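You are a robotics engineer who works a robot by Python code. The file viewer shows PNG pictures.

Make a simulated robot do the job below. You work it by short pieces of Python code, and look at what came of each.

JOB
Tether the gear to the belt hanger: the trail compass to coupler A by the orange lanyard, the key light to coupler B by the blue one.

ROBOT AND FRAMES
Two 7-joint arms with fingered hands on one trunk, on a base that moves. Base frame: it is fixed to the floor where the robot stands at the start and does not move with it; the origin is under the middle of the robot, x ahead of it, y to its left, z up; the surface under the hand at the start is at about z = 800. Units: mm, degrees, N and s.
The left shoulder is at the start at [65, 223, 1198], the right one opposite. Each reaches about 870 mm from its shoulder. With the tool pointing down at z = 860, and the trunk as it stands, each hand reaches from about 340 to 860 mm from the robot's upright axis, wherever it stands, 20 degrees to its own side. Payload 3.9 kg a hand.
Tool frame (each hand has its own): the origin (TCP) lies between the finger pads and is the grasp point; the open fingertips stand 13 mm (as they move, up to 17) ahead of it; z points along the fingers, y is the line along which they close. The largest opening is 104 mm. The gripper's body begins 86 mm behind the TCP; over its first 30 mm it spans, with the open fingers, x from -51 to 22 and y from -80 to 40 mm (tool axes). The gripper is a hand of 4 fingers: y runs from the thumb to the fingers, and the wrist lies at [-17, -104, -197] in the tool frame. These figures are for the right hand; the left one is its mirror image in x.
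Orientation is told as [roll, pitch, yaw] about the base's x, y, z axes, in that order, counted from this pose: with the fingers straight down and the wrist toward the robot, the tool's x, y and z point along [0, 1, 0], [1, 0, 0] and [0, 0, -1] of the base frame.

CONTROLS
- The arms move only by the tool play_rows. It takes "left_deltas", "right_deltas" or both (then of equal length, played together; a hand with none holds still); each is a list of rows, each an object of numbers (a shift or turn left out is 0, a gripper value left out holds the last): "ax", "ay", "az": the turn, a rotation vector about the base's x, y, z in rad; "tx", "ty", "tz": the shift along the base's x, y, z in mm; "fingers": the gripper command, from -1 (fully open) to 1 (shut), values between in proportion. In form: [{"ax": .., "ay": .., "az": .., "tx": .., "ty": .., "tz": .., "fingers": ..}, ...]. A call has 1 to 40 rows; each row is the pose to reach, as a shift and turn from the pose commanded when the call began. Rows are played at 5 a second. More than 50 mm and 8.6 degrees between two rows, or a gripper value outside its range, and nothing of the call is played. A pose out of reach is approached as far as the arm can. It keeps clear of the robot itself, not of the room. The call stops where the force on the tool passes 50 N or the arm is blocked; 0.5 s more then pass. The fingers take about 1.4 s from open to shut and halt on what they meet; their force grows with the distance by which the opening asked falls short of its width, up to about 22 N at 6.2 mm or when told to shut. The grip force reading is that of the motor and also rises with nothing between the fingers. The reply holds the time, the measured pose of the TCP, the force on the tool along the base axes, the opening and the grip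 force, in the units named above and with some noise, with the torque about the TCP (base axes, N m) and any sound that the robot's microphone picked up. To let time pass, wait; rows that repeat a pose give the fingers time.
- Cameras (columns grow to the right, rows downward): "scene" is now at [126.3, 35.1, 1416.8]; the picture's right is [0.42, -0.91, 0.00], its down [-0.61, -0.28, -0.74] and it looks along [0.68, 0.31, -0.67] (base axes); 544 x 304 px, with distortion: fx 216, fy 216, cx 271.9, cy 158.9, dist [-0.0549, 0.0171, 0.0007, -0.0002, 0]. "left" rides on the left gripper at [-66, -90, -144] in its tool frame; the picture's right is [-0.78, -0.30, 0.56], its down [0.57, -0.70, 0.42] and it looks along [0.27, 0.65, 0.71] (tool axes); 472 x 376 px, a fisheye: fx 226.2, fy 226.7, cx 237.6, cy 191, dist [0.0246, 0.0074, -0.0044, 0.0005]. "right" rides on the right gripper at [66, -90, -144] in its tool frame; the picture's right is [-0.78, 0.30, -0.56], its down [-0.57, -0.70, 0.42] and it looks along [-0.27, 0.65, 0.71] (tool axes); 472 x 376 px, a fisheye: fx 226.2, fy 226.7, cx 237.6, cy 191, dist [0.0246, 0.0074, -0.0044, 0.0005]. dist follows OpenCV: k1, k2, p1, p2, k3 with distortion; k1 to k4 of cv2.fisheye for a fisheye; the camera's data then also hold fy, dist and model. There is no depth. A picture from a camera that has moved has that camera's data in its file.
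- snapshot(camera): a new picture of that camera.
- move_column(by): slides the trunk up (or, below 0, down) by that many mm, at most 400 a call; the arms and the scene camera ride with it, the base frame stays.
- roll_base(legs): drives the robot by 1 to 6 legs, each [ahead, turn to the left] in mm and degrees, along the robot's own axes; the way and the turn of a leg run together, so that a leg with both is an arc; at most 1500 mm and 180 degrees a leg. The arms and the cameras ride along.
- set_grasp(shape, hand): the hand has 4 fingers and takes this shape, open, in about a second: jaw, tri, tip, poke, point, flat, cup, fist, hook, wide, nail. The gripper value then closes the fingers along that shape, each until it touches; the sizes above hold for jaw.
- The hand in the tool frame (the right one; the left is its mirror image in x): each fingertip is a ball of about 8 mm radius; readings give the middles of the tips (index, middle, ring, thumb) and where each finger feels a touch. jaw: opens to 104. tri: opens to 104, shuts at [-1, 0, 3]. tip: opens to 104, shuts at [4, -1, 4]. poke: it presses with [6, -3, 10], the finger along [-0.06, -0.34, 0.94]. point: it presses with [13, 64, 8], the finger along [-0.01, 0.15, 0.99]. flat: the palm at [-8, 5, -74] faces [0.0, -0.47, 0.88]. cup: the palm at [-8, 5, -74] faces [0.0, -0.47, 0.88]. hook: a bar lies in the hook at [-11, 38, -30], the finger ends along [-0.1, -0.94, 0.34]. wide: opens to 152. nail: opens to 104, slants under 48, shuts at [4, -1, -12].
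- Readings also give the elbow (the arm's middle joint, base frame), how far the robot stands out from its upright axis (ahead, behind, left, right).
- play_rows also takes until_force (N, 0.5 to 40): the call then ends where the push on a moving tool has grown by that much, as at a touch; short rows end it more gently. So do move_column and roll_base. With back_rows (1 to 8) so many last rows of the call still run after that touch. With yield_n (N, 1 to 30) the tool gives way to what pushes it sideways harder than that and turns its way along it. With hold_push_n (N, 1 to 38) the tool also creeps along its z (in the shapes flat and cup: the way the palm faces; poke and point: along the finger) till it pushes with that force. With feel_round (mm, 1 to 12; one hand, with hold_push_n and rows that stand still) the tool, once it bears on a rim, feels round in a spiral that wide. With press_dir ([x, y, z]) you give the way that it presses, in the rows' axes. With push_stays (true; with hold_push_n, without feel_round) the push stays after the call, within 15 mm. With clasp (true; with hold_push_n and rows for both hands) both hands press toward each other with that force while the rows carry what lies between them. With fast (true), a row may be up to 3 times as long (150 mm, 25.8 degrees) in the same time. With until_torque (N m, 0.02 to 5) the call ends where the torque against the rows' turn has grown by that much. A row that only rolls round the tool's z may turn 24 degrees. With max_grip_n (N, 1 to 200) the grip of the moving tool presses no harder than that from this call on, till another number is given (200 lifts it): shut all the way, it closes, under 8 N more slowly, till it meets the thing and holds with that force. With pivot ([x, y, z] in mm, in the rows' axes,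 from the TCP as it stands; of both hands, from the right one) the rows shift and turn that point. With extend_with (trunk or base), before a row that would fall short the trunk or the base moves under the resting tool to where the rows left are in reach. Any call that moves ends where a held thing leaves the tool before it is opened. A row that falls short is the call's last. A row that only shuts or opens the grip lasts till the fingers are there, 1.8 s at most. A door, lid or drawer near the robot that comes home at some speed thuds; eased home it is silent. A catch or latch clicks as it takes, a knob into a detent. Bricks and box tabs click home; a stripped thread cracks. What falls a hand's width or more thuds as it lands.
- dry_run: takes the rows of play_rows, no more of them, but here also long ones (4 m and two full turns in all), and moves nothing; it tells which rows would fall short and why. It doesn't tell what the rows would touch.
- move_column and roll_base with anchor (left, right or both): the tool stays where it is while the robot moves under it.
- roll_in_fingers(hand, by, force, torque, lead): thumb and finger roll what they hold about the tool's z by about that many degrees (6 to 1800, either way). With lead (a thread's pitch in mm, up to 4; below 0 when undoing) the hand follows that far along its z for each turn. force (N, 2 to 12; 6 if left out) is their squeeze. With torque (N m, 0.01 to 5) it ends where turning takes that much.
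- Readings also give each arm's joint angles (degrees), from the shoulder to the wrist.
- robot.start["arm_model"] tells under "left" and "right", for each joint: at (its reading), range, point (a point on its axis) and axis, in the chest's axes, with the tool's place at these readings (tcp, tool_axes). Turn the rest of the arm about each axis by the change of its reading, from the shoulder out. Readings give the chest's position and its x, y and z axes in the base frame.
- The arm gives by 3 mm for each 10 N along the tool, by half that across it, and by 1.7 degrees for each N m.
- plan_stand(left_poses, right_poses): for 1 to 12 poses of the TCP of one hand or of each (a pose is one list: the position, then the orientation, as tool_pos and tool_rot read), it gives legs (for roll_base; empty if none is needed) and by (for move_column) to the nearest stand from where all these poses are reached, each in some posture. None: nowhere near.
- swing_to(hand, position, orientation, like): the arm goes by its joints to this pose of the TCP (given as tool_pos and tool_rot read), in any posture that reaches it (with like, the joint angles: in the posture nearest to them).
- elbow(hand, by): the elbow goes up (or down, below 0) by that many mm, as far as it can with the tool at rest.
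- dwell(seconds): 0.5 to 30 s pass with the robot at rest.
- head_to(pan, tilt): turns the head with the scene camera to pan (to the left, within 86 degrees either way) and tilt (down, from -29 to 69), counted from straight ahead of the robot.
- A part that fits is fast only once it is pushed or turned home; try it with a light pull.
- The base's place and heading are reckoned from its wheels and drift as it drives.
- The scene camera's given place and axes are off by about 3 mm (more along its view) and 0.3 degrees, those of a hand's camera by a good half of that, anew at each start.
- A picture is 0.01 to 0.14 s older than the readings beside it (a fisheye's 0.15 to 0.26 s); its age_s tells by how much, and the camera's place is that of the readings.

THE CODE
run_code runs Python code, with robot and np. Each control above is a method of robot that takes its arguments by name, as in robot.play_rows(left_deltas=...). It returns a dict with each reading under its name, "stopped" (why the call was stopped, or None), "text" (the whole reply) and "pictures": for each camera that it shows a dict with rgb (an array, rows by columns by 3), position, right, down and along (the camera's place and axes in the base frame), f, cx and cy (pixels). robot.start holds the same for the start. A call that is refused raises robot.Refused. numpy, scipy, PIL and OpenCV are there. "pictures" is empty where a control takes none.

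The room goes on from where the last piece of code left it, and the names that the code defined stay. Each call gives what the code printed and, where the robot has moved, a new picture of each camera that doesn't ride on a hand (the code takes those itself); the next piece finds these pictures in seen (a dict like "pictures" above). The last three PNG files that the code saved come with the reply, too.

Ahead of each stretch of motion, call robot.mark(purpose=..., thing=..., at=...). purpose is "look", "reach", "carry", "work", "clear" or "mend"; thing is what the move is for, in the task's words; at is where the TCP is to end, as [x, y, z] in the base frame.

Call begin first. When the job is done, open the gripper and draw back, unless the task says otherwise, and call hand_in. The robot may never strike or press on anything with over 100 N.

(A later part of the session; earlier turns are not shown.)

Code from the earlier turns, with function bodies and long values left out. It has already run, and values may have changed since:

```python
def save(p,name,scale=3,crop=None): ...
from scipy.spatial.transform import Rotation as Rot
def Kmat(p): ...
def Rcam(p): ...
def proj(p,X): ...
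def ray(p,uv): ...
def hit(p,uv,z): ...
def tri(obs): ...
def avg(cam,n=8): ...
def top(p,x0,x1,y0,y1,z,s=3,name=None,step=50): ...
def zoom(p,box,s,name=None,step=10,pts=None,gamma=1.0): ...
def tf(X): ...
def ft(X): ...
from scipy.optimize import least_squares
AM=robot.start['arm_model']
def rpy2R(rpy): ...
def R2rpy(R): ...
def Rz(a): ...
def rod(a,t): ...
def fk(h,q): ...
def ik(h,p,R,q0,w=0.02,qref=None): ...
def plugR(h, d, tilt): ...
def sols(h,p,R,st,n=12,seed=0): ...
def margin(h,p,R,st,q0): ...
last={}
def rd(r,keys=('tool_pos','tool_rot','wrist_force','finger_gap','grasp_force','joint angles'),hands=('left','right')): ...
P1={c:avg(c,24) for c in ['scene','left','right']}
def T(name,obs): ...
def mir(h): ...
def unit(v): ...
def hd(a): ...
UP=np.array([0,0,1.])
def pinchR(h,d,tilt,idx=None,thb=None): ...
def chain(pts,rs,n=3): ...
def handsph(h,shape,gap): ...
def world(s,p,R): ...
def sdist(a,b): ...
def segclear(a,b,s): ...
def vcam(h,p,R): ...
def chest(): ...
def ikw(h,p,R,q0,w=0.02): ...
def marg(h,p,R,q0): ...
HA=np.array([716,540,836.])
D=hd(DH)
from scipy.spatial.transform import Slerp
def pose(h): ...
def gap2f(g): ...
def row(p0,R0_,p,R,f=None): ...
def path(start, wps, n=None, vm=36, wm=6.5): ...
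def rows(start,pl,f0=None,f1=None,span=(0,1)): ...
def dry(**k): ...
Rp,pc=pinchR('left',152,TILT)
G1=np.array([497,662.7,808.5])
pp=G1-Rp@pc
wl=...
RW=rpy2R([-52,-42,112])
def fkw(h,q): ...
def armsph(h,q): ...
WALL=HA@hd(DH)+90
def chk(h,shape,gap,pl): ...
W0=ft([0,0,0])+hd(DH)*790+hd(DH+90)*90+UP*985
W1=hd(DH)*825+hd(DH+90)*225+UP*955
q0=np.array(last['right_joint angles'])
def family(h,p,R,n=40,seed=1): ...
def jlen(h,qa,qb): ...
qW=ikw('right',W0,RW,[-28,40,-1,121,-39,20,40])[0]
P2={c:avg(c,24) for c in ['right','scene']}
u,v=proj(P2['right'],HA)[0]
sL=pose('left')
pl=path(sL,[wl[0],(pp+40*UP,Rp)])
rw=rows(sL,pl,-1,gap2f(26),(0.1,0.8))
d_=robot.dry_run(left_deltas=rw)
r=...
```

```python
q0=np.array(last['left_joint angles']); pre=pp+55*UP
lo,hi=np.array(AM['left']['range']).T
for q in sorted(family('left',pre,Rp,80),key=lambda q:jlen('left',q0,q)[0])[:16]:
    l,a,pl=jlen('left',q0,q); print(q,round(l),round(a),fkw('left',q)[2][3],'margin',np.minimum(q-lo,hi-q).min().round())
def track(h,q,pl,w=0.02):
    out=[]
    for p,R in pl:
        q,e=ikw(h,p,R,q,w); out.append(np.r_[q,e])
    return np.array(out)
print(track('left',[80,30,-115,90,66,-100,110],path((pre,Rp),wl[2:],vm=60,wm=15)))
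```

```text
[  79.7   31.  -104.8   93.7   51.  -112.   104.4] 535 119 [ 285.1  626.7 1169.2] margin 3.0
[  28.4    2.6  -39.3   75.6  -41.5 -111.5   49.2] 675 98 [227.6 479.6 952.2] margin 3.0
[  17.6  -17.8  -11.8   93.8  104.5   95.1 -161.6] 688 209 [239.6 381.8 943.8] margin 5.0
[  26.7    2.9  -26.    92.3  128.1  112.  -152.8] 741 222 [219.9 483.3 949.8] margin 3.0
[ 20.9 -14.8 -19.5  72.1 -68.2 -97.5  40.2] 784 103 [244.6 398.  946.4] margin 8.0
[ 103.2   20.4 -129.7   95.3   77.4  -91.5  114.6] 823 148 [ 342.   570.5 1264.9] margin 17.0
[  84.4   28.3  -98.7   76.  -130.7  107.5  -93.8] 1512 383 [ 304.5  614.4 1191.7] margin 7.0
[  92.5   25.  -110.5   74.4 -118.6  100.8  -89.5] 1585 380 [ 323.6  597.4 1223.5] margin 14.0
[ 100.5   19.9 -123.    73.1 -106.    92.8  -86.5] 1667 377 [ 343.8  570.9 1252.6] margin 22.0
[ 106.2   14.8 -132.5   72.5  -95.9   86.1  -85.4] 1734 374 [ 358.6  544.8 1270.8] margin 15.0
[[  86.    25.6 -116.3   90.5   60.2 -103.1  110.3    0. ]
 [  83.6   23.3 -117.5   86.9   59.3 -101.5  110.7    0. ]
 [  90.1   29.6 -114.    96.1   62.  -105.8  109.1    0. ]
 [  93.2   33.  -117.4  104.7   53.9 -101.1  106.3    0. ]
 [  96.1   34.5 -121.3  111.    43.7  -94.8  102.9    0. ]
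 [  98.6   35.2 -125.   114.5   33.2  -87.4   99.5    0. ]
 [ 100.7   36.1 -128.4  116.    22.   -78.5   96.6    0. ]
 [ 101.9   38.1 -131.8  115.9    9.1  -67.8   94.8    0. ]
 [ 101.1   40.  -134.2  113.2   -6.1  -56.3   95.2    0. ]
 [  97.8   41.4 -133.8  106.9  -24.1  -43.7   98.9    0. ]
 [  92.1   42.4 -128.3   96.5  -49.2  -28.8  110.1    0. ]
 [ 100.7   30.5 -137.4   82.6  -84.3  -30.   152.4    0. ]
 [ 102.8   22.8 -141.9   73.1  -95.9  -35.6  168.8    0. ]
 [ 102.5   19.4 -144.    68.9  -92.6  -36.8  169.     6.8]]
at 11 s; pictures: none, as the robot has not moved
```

```python
def track2(h,q,pl,wq=0.08):
    lo,hi=np.array(AM[h]['range']).T; mid=(lo+hi)/2; half=(hi-lo)/2; c,A=chest(); out=[]; q=np.array(q,float)
    for p,R in pl:
        pc_=A.T@(p-c); Rc_=A.T@R; qq=q.copy()
        def f(x):
            P_,R_,_,_=fk(h,x); return np.r_[P_-pc_,200*Rot.from_matrix(R_@Rc_.T).as_rotvec(),1.5*((x-mid)/half)**4,wq*(x-qq)]
        s=least_squares(f,np.clip(q,lo+.1,hi-.1),bounds=(lo,hi),max_nfev=40); q=s.x
        out.append(np.r_[q,np.linalg.norm(s.fun[:6]),fkw(h,q)[2][3]])
    return np.array(out)
for qs in ([86,26,-116,90,60,-103,110],[25,-3,-32,72,-50,-106,45]):
    print(track2('left',qs,path((pre,Rp),wl[2:],vm=60,wm=15),0.04))
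qs=ikw('left',pre,Rp,[85,28,-111,93,57,-107,107])[0]; l,a,pl=jlen('left',q0,qs); print(qs,l,a); chk('left','tip',100,pl); print(np.array([p for p,R in pl]))
```

```text
[[  87.6   25.  -117.9   90.7   62.  -101.9  111.     0.   315.8  604.3 1195.1]
 [  85.9   22.2 -120.    87.1   62.   -99.7  111.8    0.   321.7  596.5 1181.4]
 [  94.8   27.6 -118.9   96.4   67.1 -101.7  111.1    0.   315.   605.3 1235.9]
 [  98.5   30.5 -122.5  105.1   58.8  -96.9  109.1    0.   306.4  610.2 1257.8]
 [ 100.3   32.4 -125.1  111.3   47.2  -91.8  105.7    0.   299.3  614.1 1268.8]
 [ 100.4   34.3 -126.5  114.6   34.5  -86.4  100.9    0.   291.7  619.8 1271.3]
 [  99.1   36.9 -127.   115.9   21.1  -79.2   95.2    0.   280.   629.3 1267.8]
 [  96.5   41.1 -126.7  115.8    7.3  -69.2   89.3    0.   260.7  643.2 1260.5]
 [  92.2   45.  -125.3  113.3   -7.1  -56.8   85.1    0.   240.2  656.4 1244.9]
 [  86.3   47.5 -121.7  107.6  -22.4  -41.7   84.     0.   222.8  665.6 1221.4]
 [  76.6   48.9 -111.3   97.9  -42.4  -22.4   87.4    0.1  204.1  670.9 1182.6]
 [  53.1   45.2  -82.    86.8  -44.7    4.8   62.4    0.1  169.4  654.1 1086.5]
 [  51.4   39.7  -76.5   77.7  -41.9   16.6   53.3    0.   187.1  640.4 1069.1]
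 [  52.7   36.   -75.7   71.8  -40.7   18.9   52.     0.   205.   632.3 1066.4]]
[[  23.8   -4.6  -31.7   69.8  -52.3 -103.5   48.7    0.   229.7  442.2  943.3]
 [  23.2   -5.2  -31.5   66.1  -52.7 -101.1   51.8    0.   229.2  438.   942.3]
 [  24.5   -6.2  -28.9   74.8  -55.8 -105.5   42.2    0.   236.4  438.3  945.9]
 [  19.2   -3.1  -32.7   84.6  -55.   -98.5   34.2    0.   208.4  436.6  932.7]
 [  15.3    0.8  -37.2   92.8  -51.4  -90.3   27.2    0.   182.2  439.3  924. ]
 [  13.3    4.7  -41.    98.8  -45.9  -82.1   20.9    0.   162.3  447.5  920.4]
 [  12.8    9.   -43.6  103.6  -38.3  -73.5   14.3    0.   146.3  461.7  920.5]
 [  13.2   14.5  -45.1  107.7  -28.2  -64.5    6.9    0.   130.4  483.3  924.7]
 [  14.4   21.3  -46.8  110.3  -16.2  -54.5   -0.4    0.   113.6  511.3  934.4]
 [  18.1   28.8  -50.   110.3   -2.5  -43.3   -7.8    0.   104.   547.   953.4]
 [  26.6   36.8  -56.9  107.4   14.1  -30.7  -15.9    0.   111.9  592.   988.4]
 [  45.6   44.2  -74.   101.2   35.2  -13.8  -23.4    0.1  151.8  643.7 1059.5]
 [  63.5   43.8  -92.7   93.6   43.7    0.9  -20.     0.1  201.9  658.6 1121.8]
 [  68.1   40.5  -96.9   88.1   46.     4.4  -18.1    0.   225.5  652.8 1133.3]]
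[  85.4   29.8 -110.8   94.4   57.5 -108.   107.6] 584.8145232512006 123.84702130095313
left lowest [1135, 1092, 1050, 1010, 975, 942, 913, 886, 862, 840, 824, 814, 814, 829, 847] 
  wall gap [441, 414, 383, 351, 318, 287, 263, 240, 225, 208, 196, 191, 190, 188, 179]
[[ 206.4  789.  1147.4]
 [ 236.5  785.9 1107.3]
 [ 273.   775.1 1069.8]
 [ 313.4  756.7 1035.7]
 [ 354.5  731.5 1005.4]
 [ 393.4  700.7  978.3]
 [ 427.4  666.9  953.9]
 [ 454.5  633.2  931.1]
 [ 473.9  603.1  909.3]
 [ 485.7  580.6  888.5]
 [ 491.2  569.2  869.7]
 [ 492.5  571.4  854.9]
 [ 492.3  588.4  847.3]
 [ 493.2  619.6  850.7]
 [ 497.   662.   869.3]]
at 11 s; pictures: none, as the robot has not moved
```

```python
sl=Slerp([0,1],Rot.from_matrix([sL[1],Rp]))
for off,fr in [([-70,30,140],0.8),([-40,30,170],0.4),([-10,10,200],0.3),([-10,10,200],0.7),([-150,60,100],0.3),([-100,100,120],0.5),([0,-60,180],0.5)]:
    pl=path(sL,[(pp+off,sl(fr).as_matrix()),(pp+40*UP,Rp)])
    pl2=path((pp+40*UP,Rp),wl[2:],vm=45,wm=8.4)
    t=robot.dry_run(left_deltas=rows(sL,(pl+pl2)[:40]))['text'].split('\n')[0]; print(off,fr,len(pl),len(pl2),t[:330])
for hgt in (110,140):
    pre=pp+hgt*UP+[-10,0,0]; Rpre=sl(0.75).as_matrix()
    for s0 in ([85,28,-111,93,57,-107,107],[70,50,-90,105,55,-108,100]):
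        qs=ikw('left',pre,Rpre,s0)[0]; l,a,pl=jlen('left',q0,qs); print(qs,l,a); chk('left','tip',100,pl)
```

```text
[-70, 30, 140] 0.8 15 22 every row is in reach
[-40, 30, 170] 0.4 16 22 every row is in reach
[-10, 10, 200] 0.3 18 22 every row is in reach
[-10, 10, 200] 0.7 16 22 every row is in reach
[-150, 60, 100] 0.3 16 22 every row is in reach
[-100, 100, 120] 0.5 15 22 every row is in reach
[0, -60, 180] 0.5 17 22 left hand would fall short: row 9, 10, 11, 12, 13, 14, 15, 16, 17, 18, 19, 20, 21, 22, 23, 24, 25, 26, 27, 28, 29, 30, 31, 32, 33, 34, 35, 36, 37, 38, 39 (row 9: joint 1, 2 at its end (1 is at the shoulder); short by 13.0 mm and 1.0 degrees; another posture of the arm reaches the last pose; with extend_with the robot looks for a
[  90.4   46.4 -106.8  113.6   53.6 -100.8  105. ] 498.53481034164633 86.07925514637924
left lowest [1135, 1103, 1074, 1047, 1023, 1000, 980, 960, 941, 924, 909, 898, 893, 898, 907] 
  wall gap [441, 409, 376, 343, 313, 284, 260, 242, 229, 220, 214, 211, 209, 209, 208]
[  76.8   47.1  -93.5  112.5   43.5 -108.9   97.9] 420.37300689171195 79.51891152210811
left lowest [1135, 1103, 1072, 1043, 1017, 993, 971, 952, 935, 921, 910, 902, 899, 902, 907] 
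  wall gap [441, 416, 390, 363, 336, 310, 286, 267, 251, 236, 226, 219, 214, 210, 208]
[  92.6   48.6 -104.5  115.8   55.7 -102.6  103.1] 474.1740755890192 83.27391916687108
left lowest [1135, 1106, 1079, 1055, 1033, 1013, 995, 978, 961, 946, 933, 925, 922, 927, 937] 
  wall gap [441, 409, 376, 343, 313, 285, 261, 243, 230, 221, 215, 211, 209, 208, 208]
[  78.9   48.9  -91.1  114.7   45.8 -110.9   96.3] 400.5767809950137 77.00701907583112
left lowest [1135, 1105, 1076, 1050, 1027, 1005, 986, 970, 955, 943, 934, 928, 927, 931, 937] 
  wall gap [441, 416, 390, 363, 336, 310, 287, 268, 252, 238, 227, 219, 214, 211, 208]
at 11 s; pictures: scene
```

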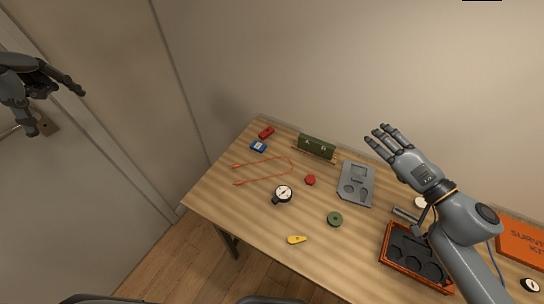

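```python
ok=None
for off,fr in [([-40,30,170],0.4),([-100,100,120],0.5),([-150,60,100],0.3),([-10,10,200],0.3),([-10,10,200],0.7)]:
    pl=path(sL,[(pp+off,sl(fr).as_matrix()),(pp+40*UP,Rp)]); rw=rows(sL,pl,-1,gap2f(26),(0.1,0.8))
    ts=[robot.dry_run(left_deltas=rw)['text'].split('\n')[0] for i in range(3)]; print(off,[t[:60] for t in ts])
    if all('every row' in t for t in ts): ok=rw; break
if ok:
    chk('left','tip',60,pl)
    robot.mark(purpose='reach',thing='orange lanyard',at=pp.round().tolist())
    r=robot.play_rows(left_deltas=rw); rd(r,('tool_pos','tool_rot','wrist_force','finger_gap','fingertips','joint angles','elbow'),('left',)); print(pp+40*UP,R2rpy(Rp))
    P3={c:avg(c,16) for c in ['left','right','scene']}
    zoom(P3['left'],(0,0,472,376),3,'a.png',step=20,gamma=0.8,pts=[G1-2*UP])
    zoom(P3['left'],(200,170,340,290),9,'b.png',step=5,gamma=0.7,pts=[G1-2*UP]+list(pose('left')[0]+np.array(last['left_fingertips'])@pose('left')[1].T))
```

```text
[-40, 30, 170] ['left hand would fall short: row 10, 11, 12, 13, 14, 15, 16 (', 'left hand would fall short: row 10, 11, 12, 13, 14, 15, 16 (', 'left hand would fall short: row 10, 11, 12, 13, 14, 15, 16 (']
[-100, 100, 120] ['every row is in reach', 'every row is in reach', 'every row is in reach']
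left lowest [1124, 1104, 1074, 1046, 1019, 994, 970, 948, 927, 907, 887, 869, 852, 841, 836] 
  wall gap [446, 431, 408, 385, 363, 342, 321, 300, 280, 260, 239, 221, 204, 187, 179]
stopped: None t 14.3
  left {'tool_pos': [496.2, 661.7, 857.5], 'tool_rot': [42.1, -11.5, 71.7], 'wrist_force': [0.2, 0.1, -0.1], 'finger_gap': 25.7, 'fingertips': [[-8.9, 19.8, 3.8], [10.9, -4.3, -46.3], [29.7, -6.9, -53.6], [-0.1, -22.4, 3.7]], 'joint angles': [71.9, 30.3, -98.5, 90.8, 42.3, -115.3, 100.2], 'elbow': [273.6, 623.0, 1133.3]}
  > left joints allow a turn about the tool's z of: [170.0, -60.0]
[496.9 662.  854.4] [ 41.8 -11.3  71.6]
at 14 s; pictures: scene, a.png, b.png
```

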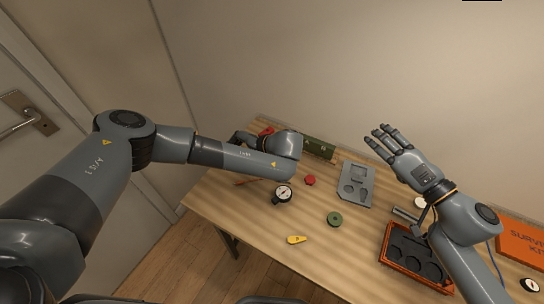

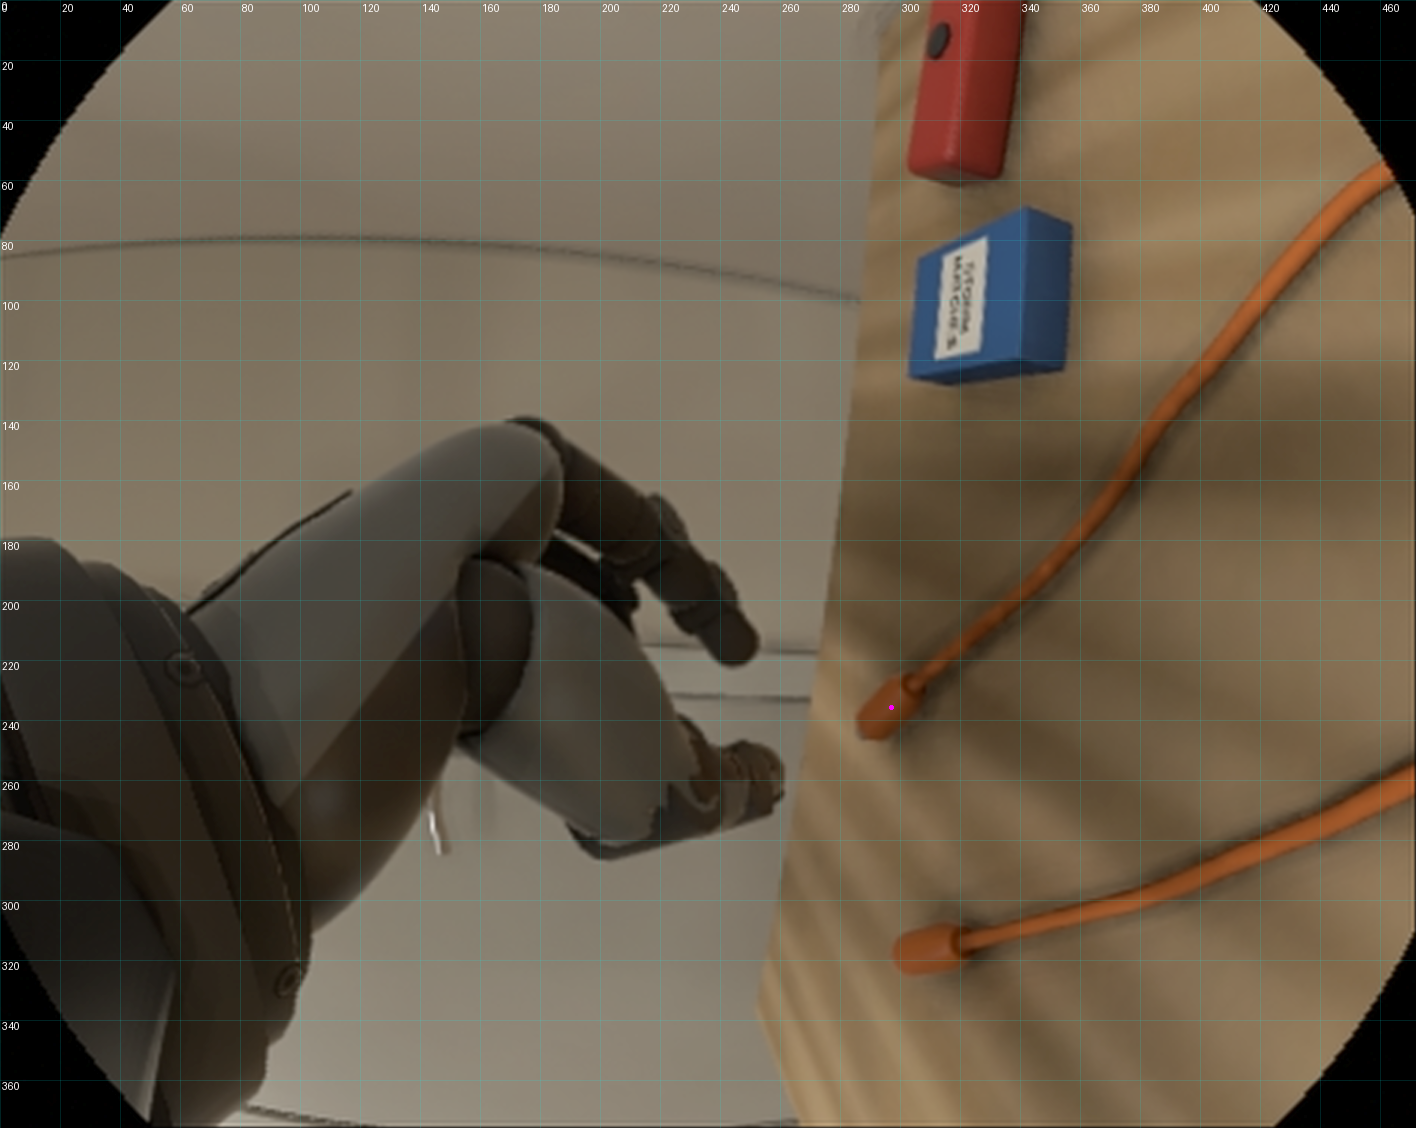

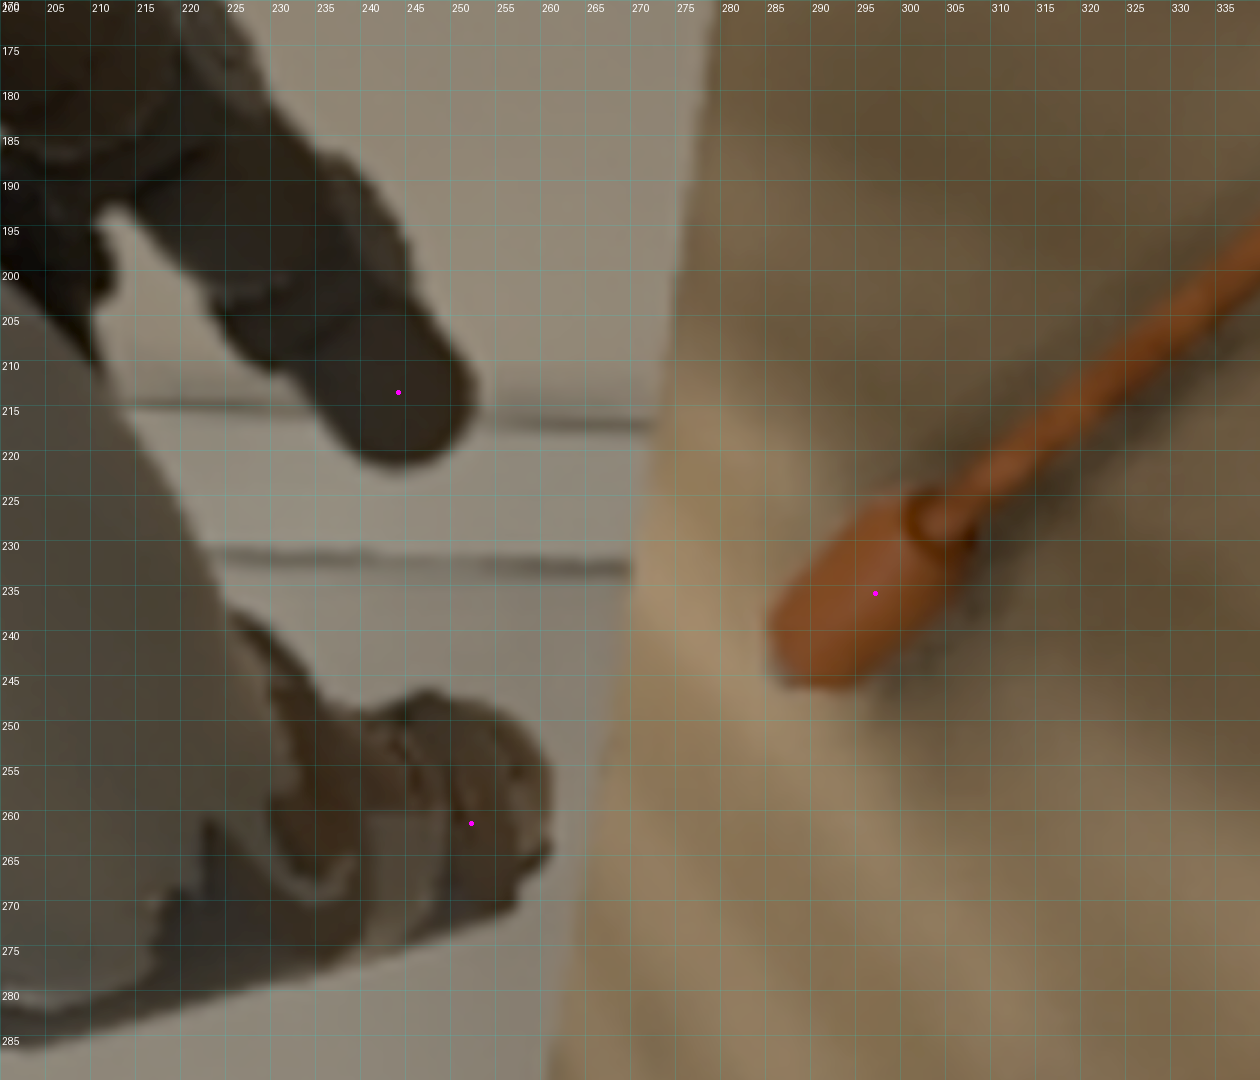

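```python
L=P3['left']
print(L['position'])
for uv in [(304.3,228.0),(291.5,240.3),(286.5,234.8),(296.2,245.5),(295.5,226.3),(305.3,237.5)]: print(uv,hit(L,uv,806.5))
for uv in [(320.8,313.8),(304.5,317.3)]: print(uv,hit(L,uv,806.5))
def plugpts(sh,dv,r=6.5,Ln=27,rp=2.75,Lp=10):
    a=unit(np.cross(dv,UP)); b=np.cross(a,dv); t=np.linspace(0,2*np.pi,16,endpoint=False)
    ring=lambda c,r:[c+r*(np.cos(x)*a+np.sin(x)*b) for x in t]
    return np.array(ring(sh,r)+ring(sh-17*dv,r)+ring(sh-Ln*dv,4.3)+ring(sh+Lp*dv,rp))
SH1=np.array([485.0,669.0,806.5])
zoom(L,(270,205,330,260),18,'a.png',step=5,gamma=0.7,pts=plugpts(SH1,hd(152)))
IDX=np.array([8,13.5,3.8]); THB=np.array([0,-15.5,3.7])
Rp,pc=pinchR('left',152,42); G1=SH1-12*hd(152)+2*UP; pp=G1-Rp@pc; print(pp)
sL=pose('left')
dry(left_deltas=rows(sL,path(sL,[(pp+6*UP,Rp),(pp-3*UP,Rp)],vm=10)))
print(track2('left',last['left_joint angles'],[(pp+20*UP,Rp),(pp,Rp)],1.0))
```

```text
[603.7 519.8 901.5]
(304.3, 228.0) [509.7 656.7 806.5]
(291.5, 240.3) [487.  669.3 806.5]
(286.5, 234.8) [484.6 681.1 806.5]
(296.2, 245.5) [489.2 659.  806.5]
(295.5, 226.3) [501.8 670.6 806.5]
(305.3, 237.5) [504.4 650.6 806.5]
(320.8, 313.8) [475.8 595.3 806.5]
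(304.5, 317.3) [453.8 607.5 806.5]
[495.1 663.5 814. ]
every row is in reach
left fingertips at the last pose, as now bent (base frame): [[506.0, 682.0, 804.0], [513.0, 646.0, 850.0], [503.0, 642.0, 867.0], [488.0, 643.0, 803.0]]
[[  70.    29.3  -98.7   87.9   42.4 -112.9  101.3    1.5  271.9  621.4 1122.5]
 [  68.7   27.6 -100.    85.    41.7 -110.9  101.9    1.8  274.3  615.5 1112.6]]
at 14 s; pictures: scene, a.png
```

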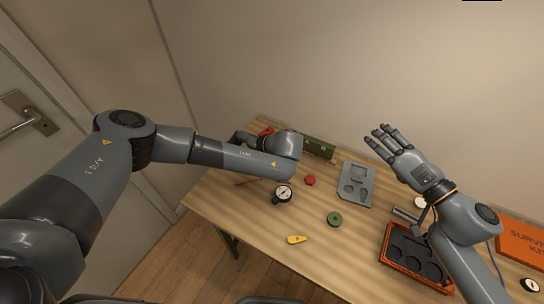

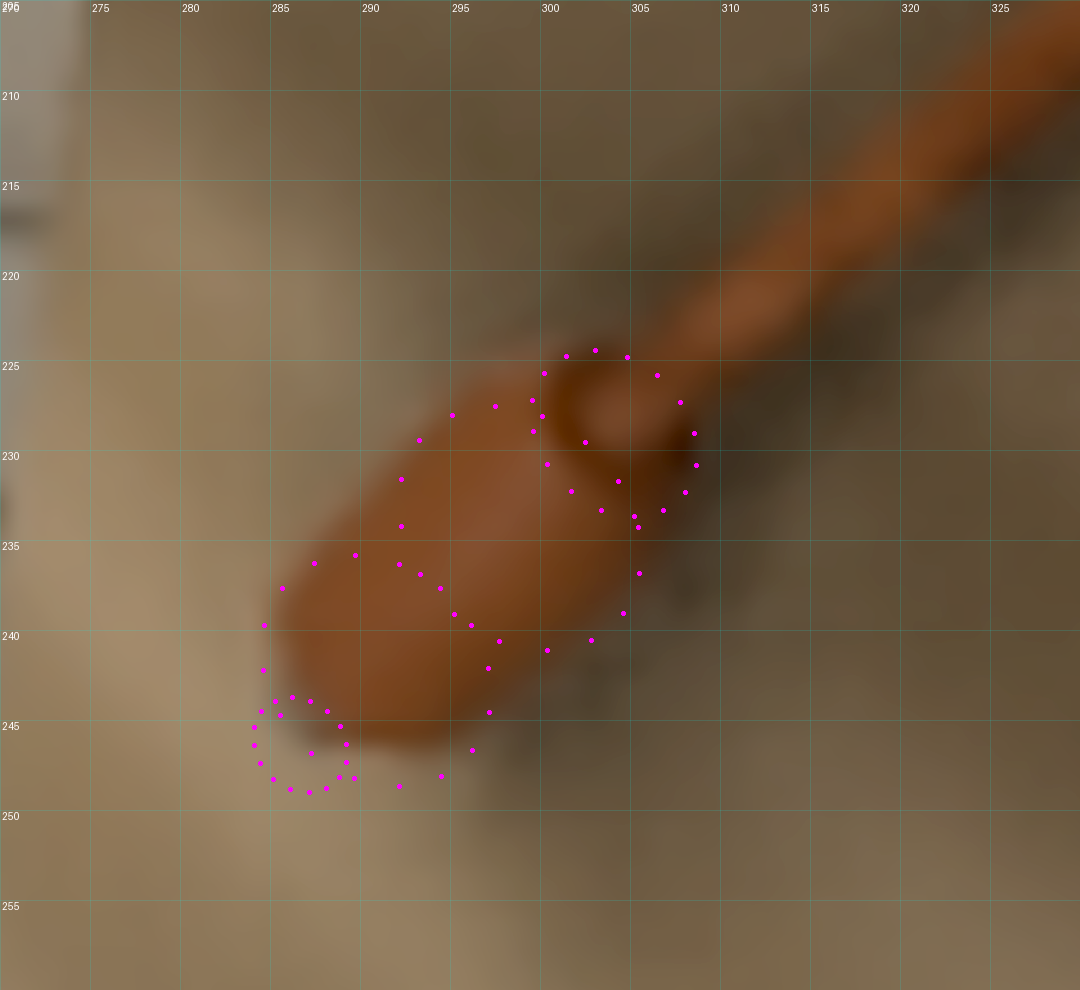

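```python
K1=('tool_pos','tool_rot','wrist_force','finger_gap','grasp_force','fingertips','joint angles')
SH1=np.array([486.5,668.8,806.5]); G1=SH1-11.5*hd(152)+2*UP; pp=G1-Rp@pc
st0=(sL[0]+[0.4,0.2,-2],sL[1])
r=robot.play_rows(left_deltas=rows(st0,path(st0,[(pp+7*UP,Rp)],vm=14),gap2f(26),gap2f(20),(0,0.7))); rd(r,K1,('left',)); print('aim',pp+7*UP,R2rpy(Rp))
sL=pose('left'); e=pp+7*UP-sL[0]
r=robot.play_rows(left_deltas=[row(*sL,sL[0]+np.r_[e[:2],-z],Rp) for z in (2.5,5,7,8.5,10,11.5)],until_force=2.5); rd(r,K1,('left',))
def tipsw(h): 
    p,R=pose(h); return p+np.array(last[h+'_fingertips'])@R.T
print(tipsw('left'))
P4={c:avg(c,12) for c in ['left','right']}
zoom(P4['left'],(200,180,320,290),9,'a.png',step=5,gamma=0.6,pts=tipsw('left')[[0,3]])
```

```text
stopped: None t 15.5
  left {'tool_pos': [496.2, 663.8, 820.3], 'tool_rot': [40.8, -10.2, 73.3], 'wrist_force': [0.7, -0.1, -0.4], 'finger_gap': 21.8, 'grasp_force': 0.0, 'fingertips': [[-8.8, 15.6, 3.9], [11.0, -2.0, -45.6], [29.7, -6.9, -53.6], [-0.3, -18.1, 1.6]], 'joint angles': [73.3, 27.6, -104.1, 86.4, 47.3, -109.2, 104.4]}
  > left joints allow a turn about the tool's z of: [160.0, -60.0]
aim [496.1 663.6 821. ] [ 40.9 -10.4  73.5]
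stopped: stopped in row 5 (left hand): the force on the tool changed by as much as was asked; the commanded pose now lies on the row's line, as far along as the tool got t 17.0
  left {'tool_pos': [496.8, 663.7, 816.4], 'tool_rot': [40.8, -10.2, 73.3], 'wrist_force': [-0.4, -0.6, 0.9], 'finger_gap': 20.4, 'grasp_force': 0.1, 'fingertips': [[-8.3, 17.1, 4.1], [11.0, -2.0, -45.6], [29.7, -6.9, -53.6], [-0.5, -18.6, 3.0]], 'joint angles': [72.8, 27.0, -104.2, 85.3, 47.0, -108.8, 104.3]}
  > left joints allow a turn about the tool's z of: [160.0, -60.0]
  > stopped in row 5 (left hand): the force on the tool changed by as much as was asked; the commanded pose now lies on the row's line, as far along as the tool got
[[505.5 680.2 811. ]
 [514.7 648.6 857.1]
 [503.8 643.4 874.2]
 [490.2 647.1 810.5]]
at 17 s; pictures: scene, a.png
```

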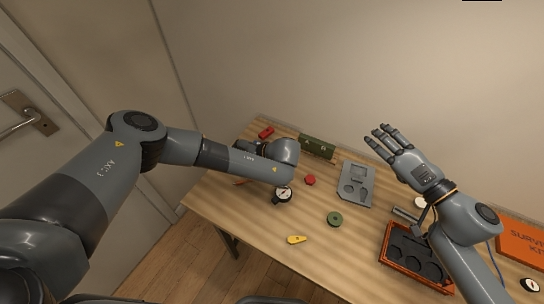

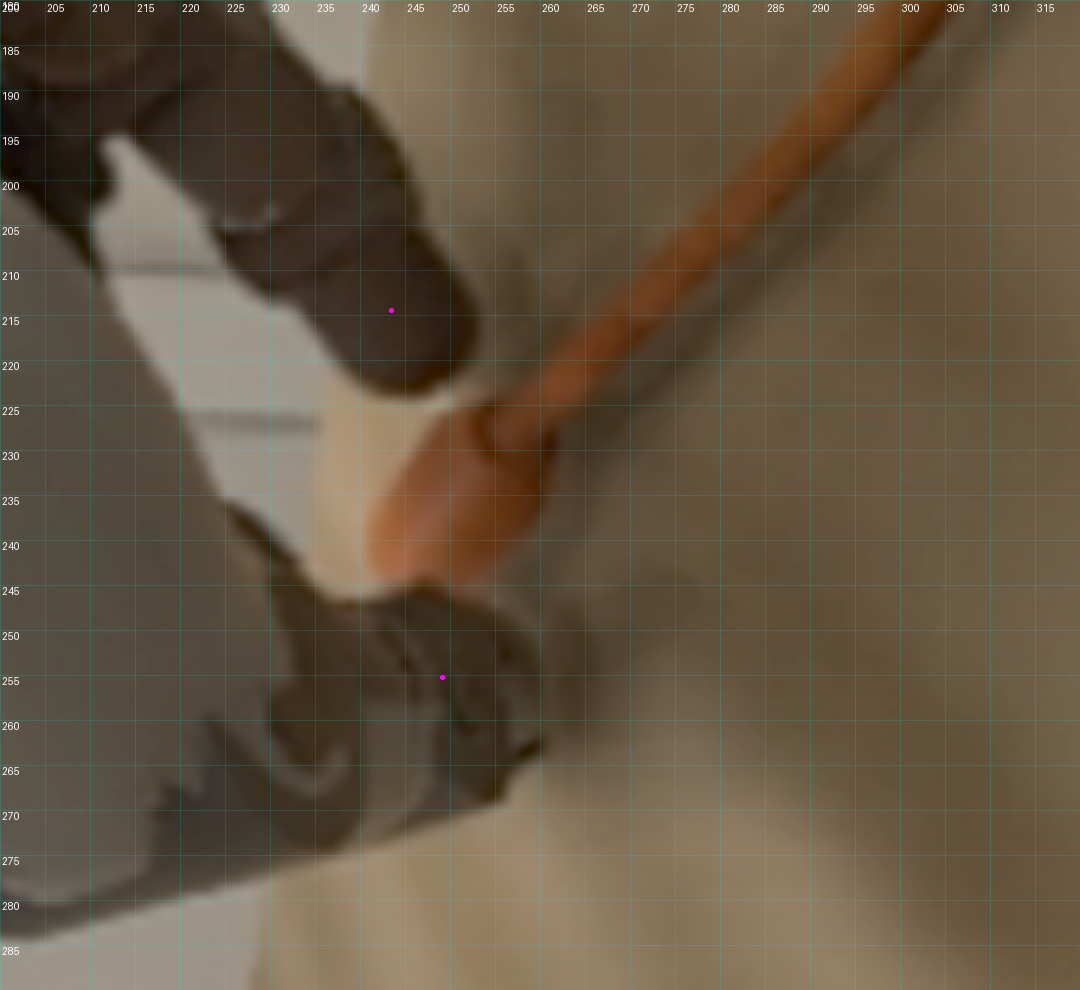

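```python
T('tail',[(P3['left'],(304.3,227.8)),(P4['left'],(256.3,227.6))])
T('front',[(P3['left'],(291.5,240.2)),(P4['left'],(247.3,240.2))])
print(P4['left']['position'])
print(hit(P4['left'],(262.5,258),800))
u,v=proj(P4['right'],G1)[0]; zoom(P4['right'],(u-30,v-30,u+40,v+30),14,'a.png',step=5,gamma=0.7,pts=tipsw('left')[[0,3]])
T('tail3',[(P3['left'],(304.3,227.8)),(P4['left'],(256.3,227.6)),(P1['right'],(136.7,245.6))])
```

```text
tail [510.8 655.1 807.6] [[0.02, 0.11], [-0.02, -0.13]]
front [486.7 669.6 806.2] [[0.03, 0.19], [-0.03, -0.21]]
[605.1 526.3 864. ]
[489. 645. 800.]
tail3 [509.9 656.  807. ] [[-0.05, 0.41], [0.23, 0.16], [0.15, -0.23]]
at 17 s; pictures: a.png
```

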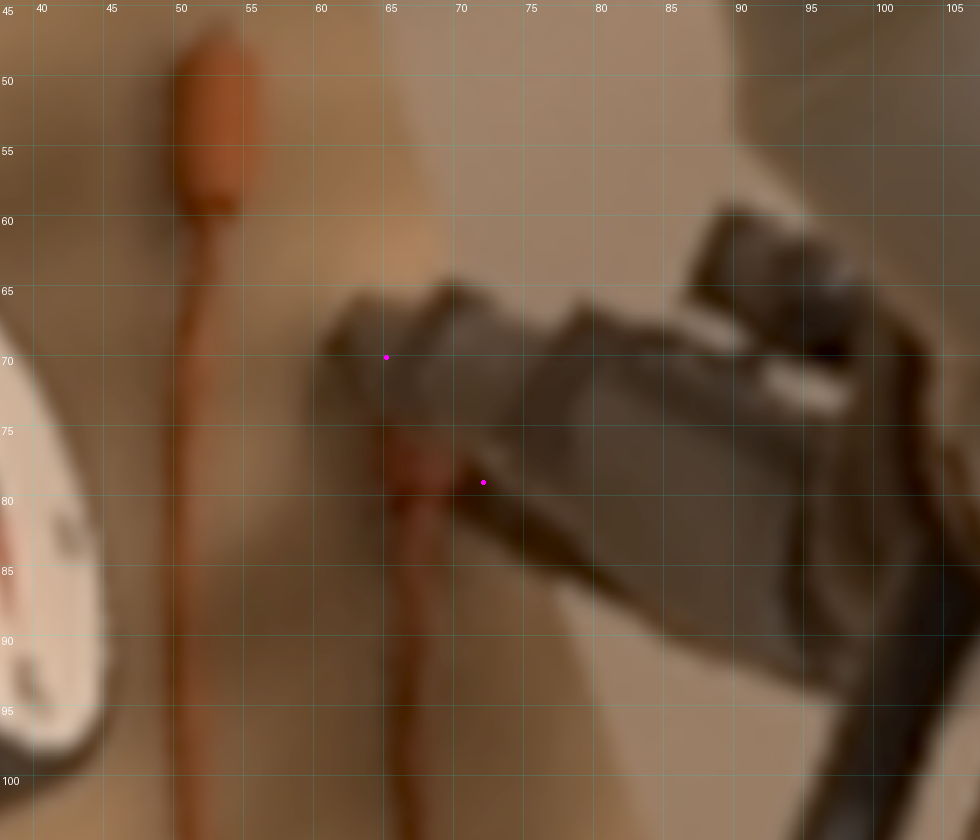

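```python
sL=pose('left'); dv=hd(152); Pc=sL[0]+sL[1]@pc; print(Pc)
Rq=rod(dv,np.radians(4)); 
if (Rq@hd(62))[2]>0: Rq=Rq.T
Rg=Rq@Rp; Pg=np.r_[(np.array([486.7,669.2,0])-11.5*dv)[:2],Pc[2]-2.3]; pg=Pg-Rg@pc; print(Pg,pg-sL[0])
r=robot.play_rows(left_deltas=[row(*sL,pg,Rg),row(*sL,pg,Rg),row(*sL,pg,Rg,1),row(*sL,pg,Rg,1),row(*sL,pg,Rg,1)]); rd(r,K1,('left',)); print(tipsw('left'))
P5={c:avg(c,12) for c in ['left','right']}
zoom(P5['left'],(200,180,320,290),9,'a.png',step=5,gamma=0.6,pts=tipsw('left')[[0,3]])
```

```text
[497.3 663.5 810.9]
[496.9 663.8 808.6] [-0.3  0.6 -2.3]
stopped: stopped in row 5 (left hand): the held thing left the tool; the commanded pose is now the measured one t 19.6
  left {'tool_pos': [496.1, 661.7, 816.1], 'tool_rot': [41.6, -6.8, 73.5], 'wrist_force': [-0.7, -1.5, 3.1], 'finger_gap': 0.0, 'grasp_force': 18.5, 'fingertips': [[-5.9, -3.7, 2.9], [10.8, -3.8, -45.6], [29.7, -6.9, -53.6], [3.8, -1.0, 0.9]], 'joint angles': [72.7, 27.2, -103.1, 84.5, 48.9, -107.9, 101.2]}
  > left joints allow a turn about the tool's z of: [150.0, -50.0]
  > stopped in row 5 (left hand): the held thing left the tool; the commanded pose is now the measured one
[[497.6 658.2 809.6]
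 [514.9 647.1 856.6]
 [505.  644.5 874.7]
 [492.5 661.5 817.8]]
at 36 s; pictures: scene, a.png
```

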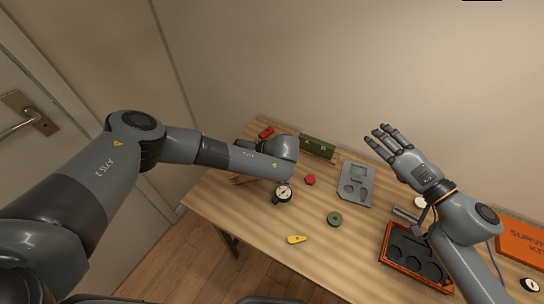

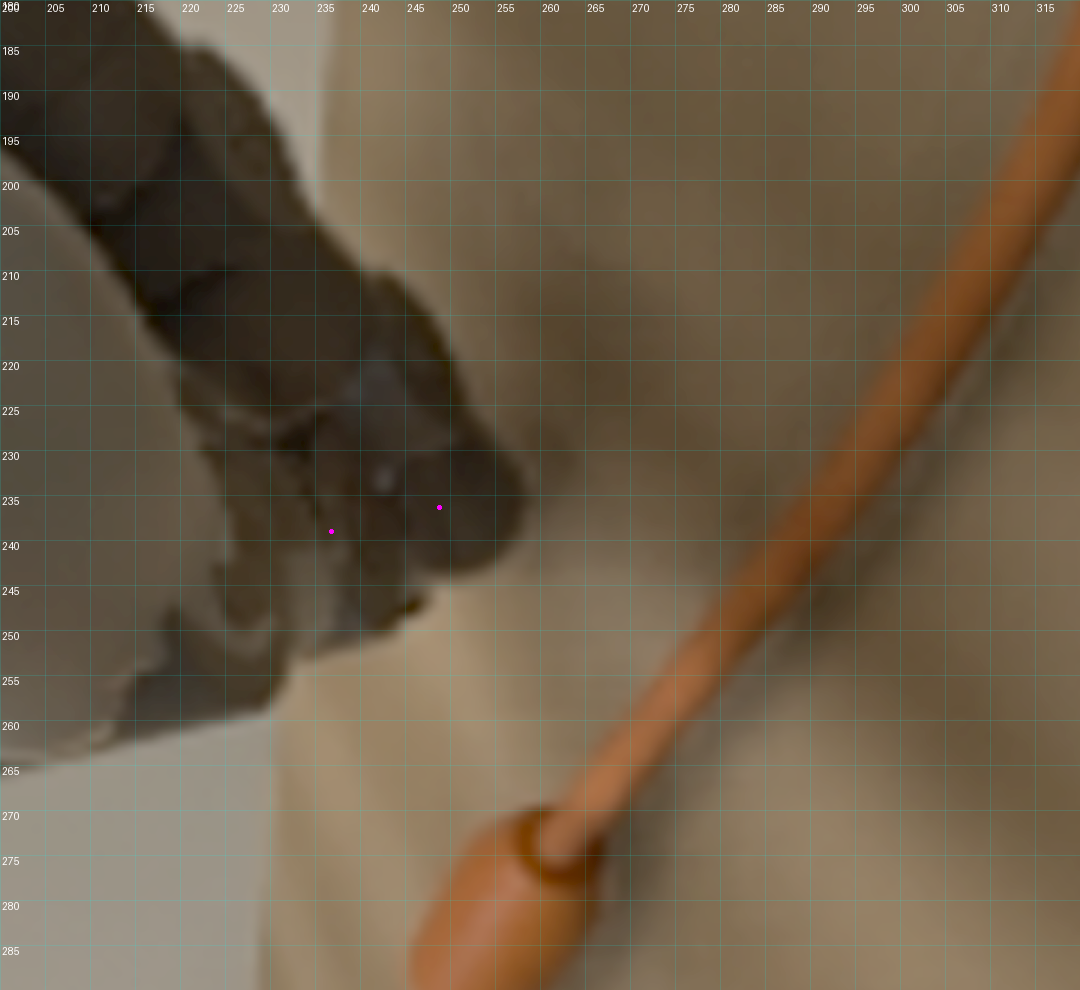

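```python
print(r['text'])
zoom(P5['left'],(0,0,472,376),3,'a.png',step=20,gamma=0.8)
zoom(P5['right'],(0,20,160,200),7,'b.png',step=10,gamma=0.7)
zoom(P4['left'],(0,0,472,376),3,'c.png',step=20,gamma=0.8)
```

```text
time: 19.6
left_tool_pos: [496.1, 661.7, 816.1]
left_tool_rot: [41.6, -6.8, 73.5]
left_wrist_force: [-0.7, -1.5, 3.1]
left_mean force: [1.0, 1.16, 5.49]
left_moment: [0.0, 0.01, 0.01]
left_finger_gap: 0.0
left_grasp_force: 18.5
left_shape: tip
left_fingertips: [[-5.9, -3.7, 2.9], [10.8, -3.8, -45.6], [29.7, -6.9, -53.6], [3.8, -1.0, 0.9]]
left_joint angles: [72.7, 27.2, -103.1, 84.5, 48.9, -107.9, 101.2]
left_elbow: [283.4, 616.5, 1131.9]
right_tool_pos: [731.0, 312.6, 985.0]
right_tool_rot: [-51.9, -42.0, 111.9]
right_wrist_force: [0.3, 0.4, 0.1]
right_mean force: [-0.07, -0.22, -0.28]
right_moment: [-0.02, -0.01, -0.02]
right_finger_gap: 103.7
right_grasp_force: 0.0
right_shape: jaw
right_fingertips: [[13.1, 58.8, 2.8], [-11.1, 59.6, 3.9], [-35.4, 59.6, 0.2], [0.5, -59.8, 0.2]]
right_joint angles: [-28.2, 40.7, -1.0, 121.6, -38.4, 19.2, 39.3]
right_elbow: [430.2, -152.2, 997.2]
left joints allow a turn about the tool's z of: [150.0, -50.0]
trunk travel left (down, up): [-650.0, 290.0]
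robot x, y, heading: [189.7, 174.4, 41.7]
stands out: [620.0, 240.0, 343.0, 479.0]
chest position: [190.9, 171.0, 1196.5]
chest axes: [[0.7449, 0.6671, 0.0007], [-0.6671, 0.7449, 0.0005], [-0.0002, -0.0008, 1.0]]
head pan, tilt: [4.1, 51.9]
stopped in row 5 (left hand): the held thing left the tool; the commanded pose is now the measured one
at 36 s; pictures: a.png, b.png, c.png
```

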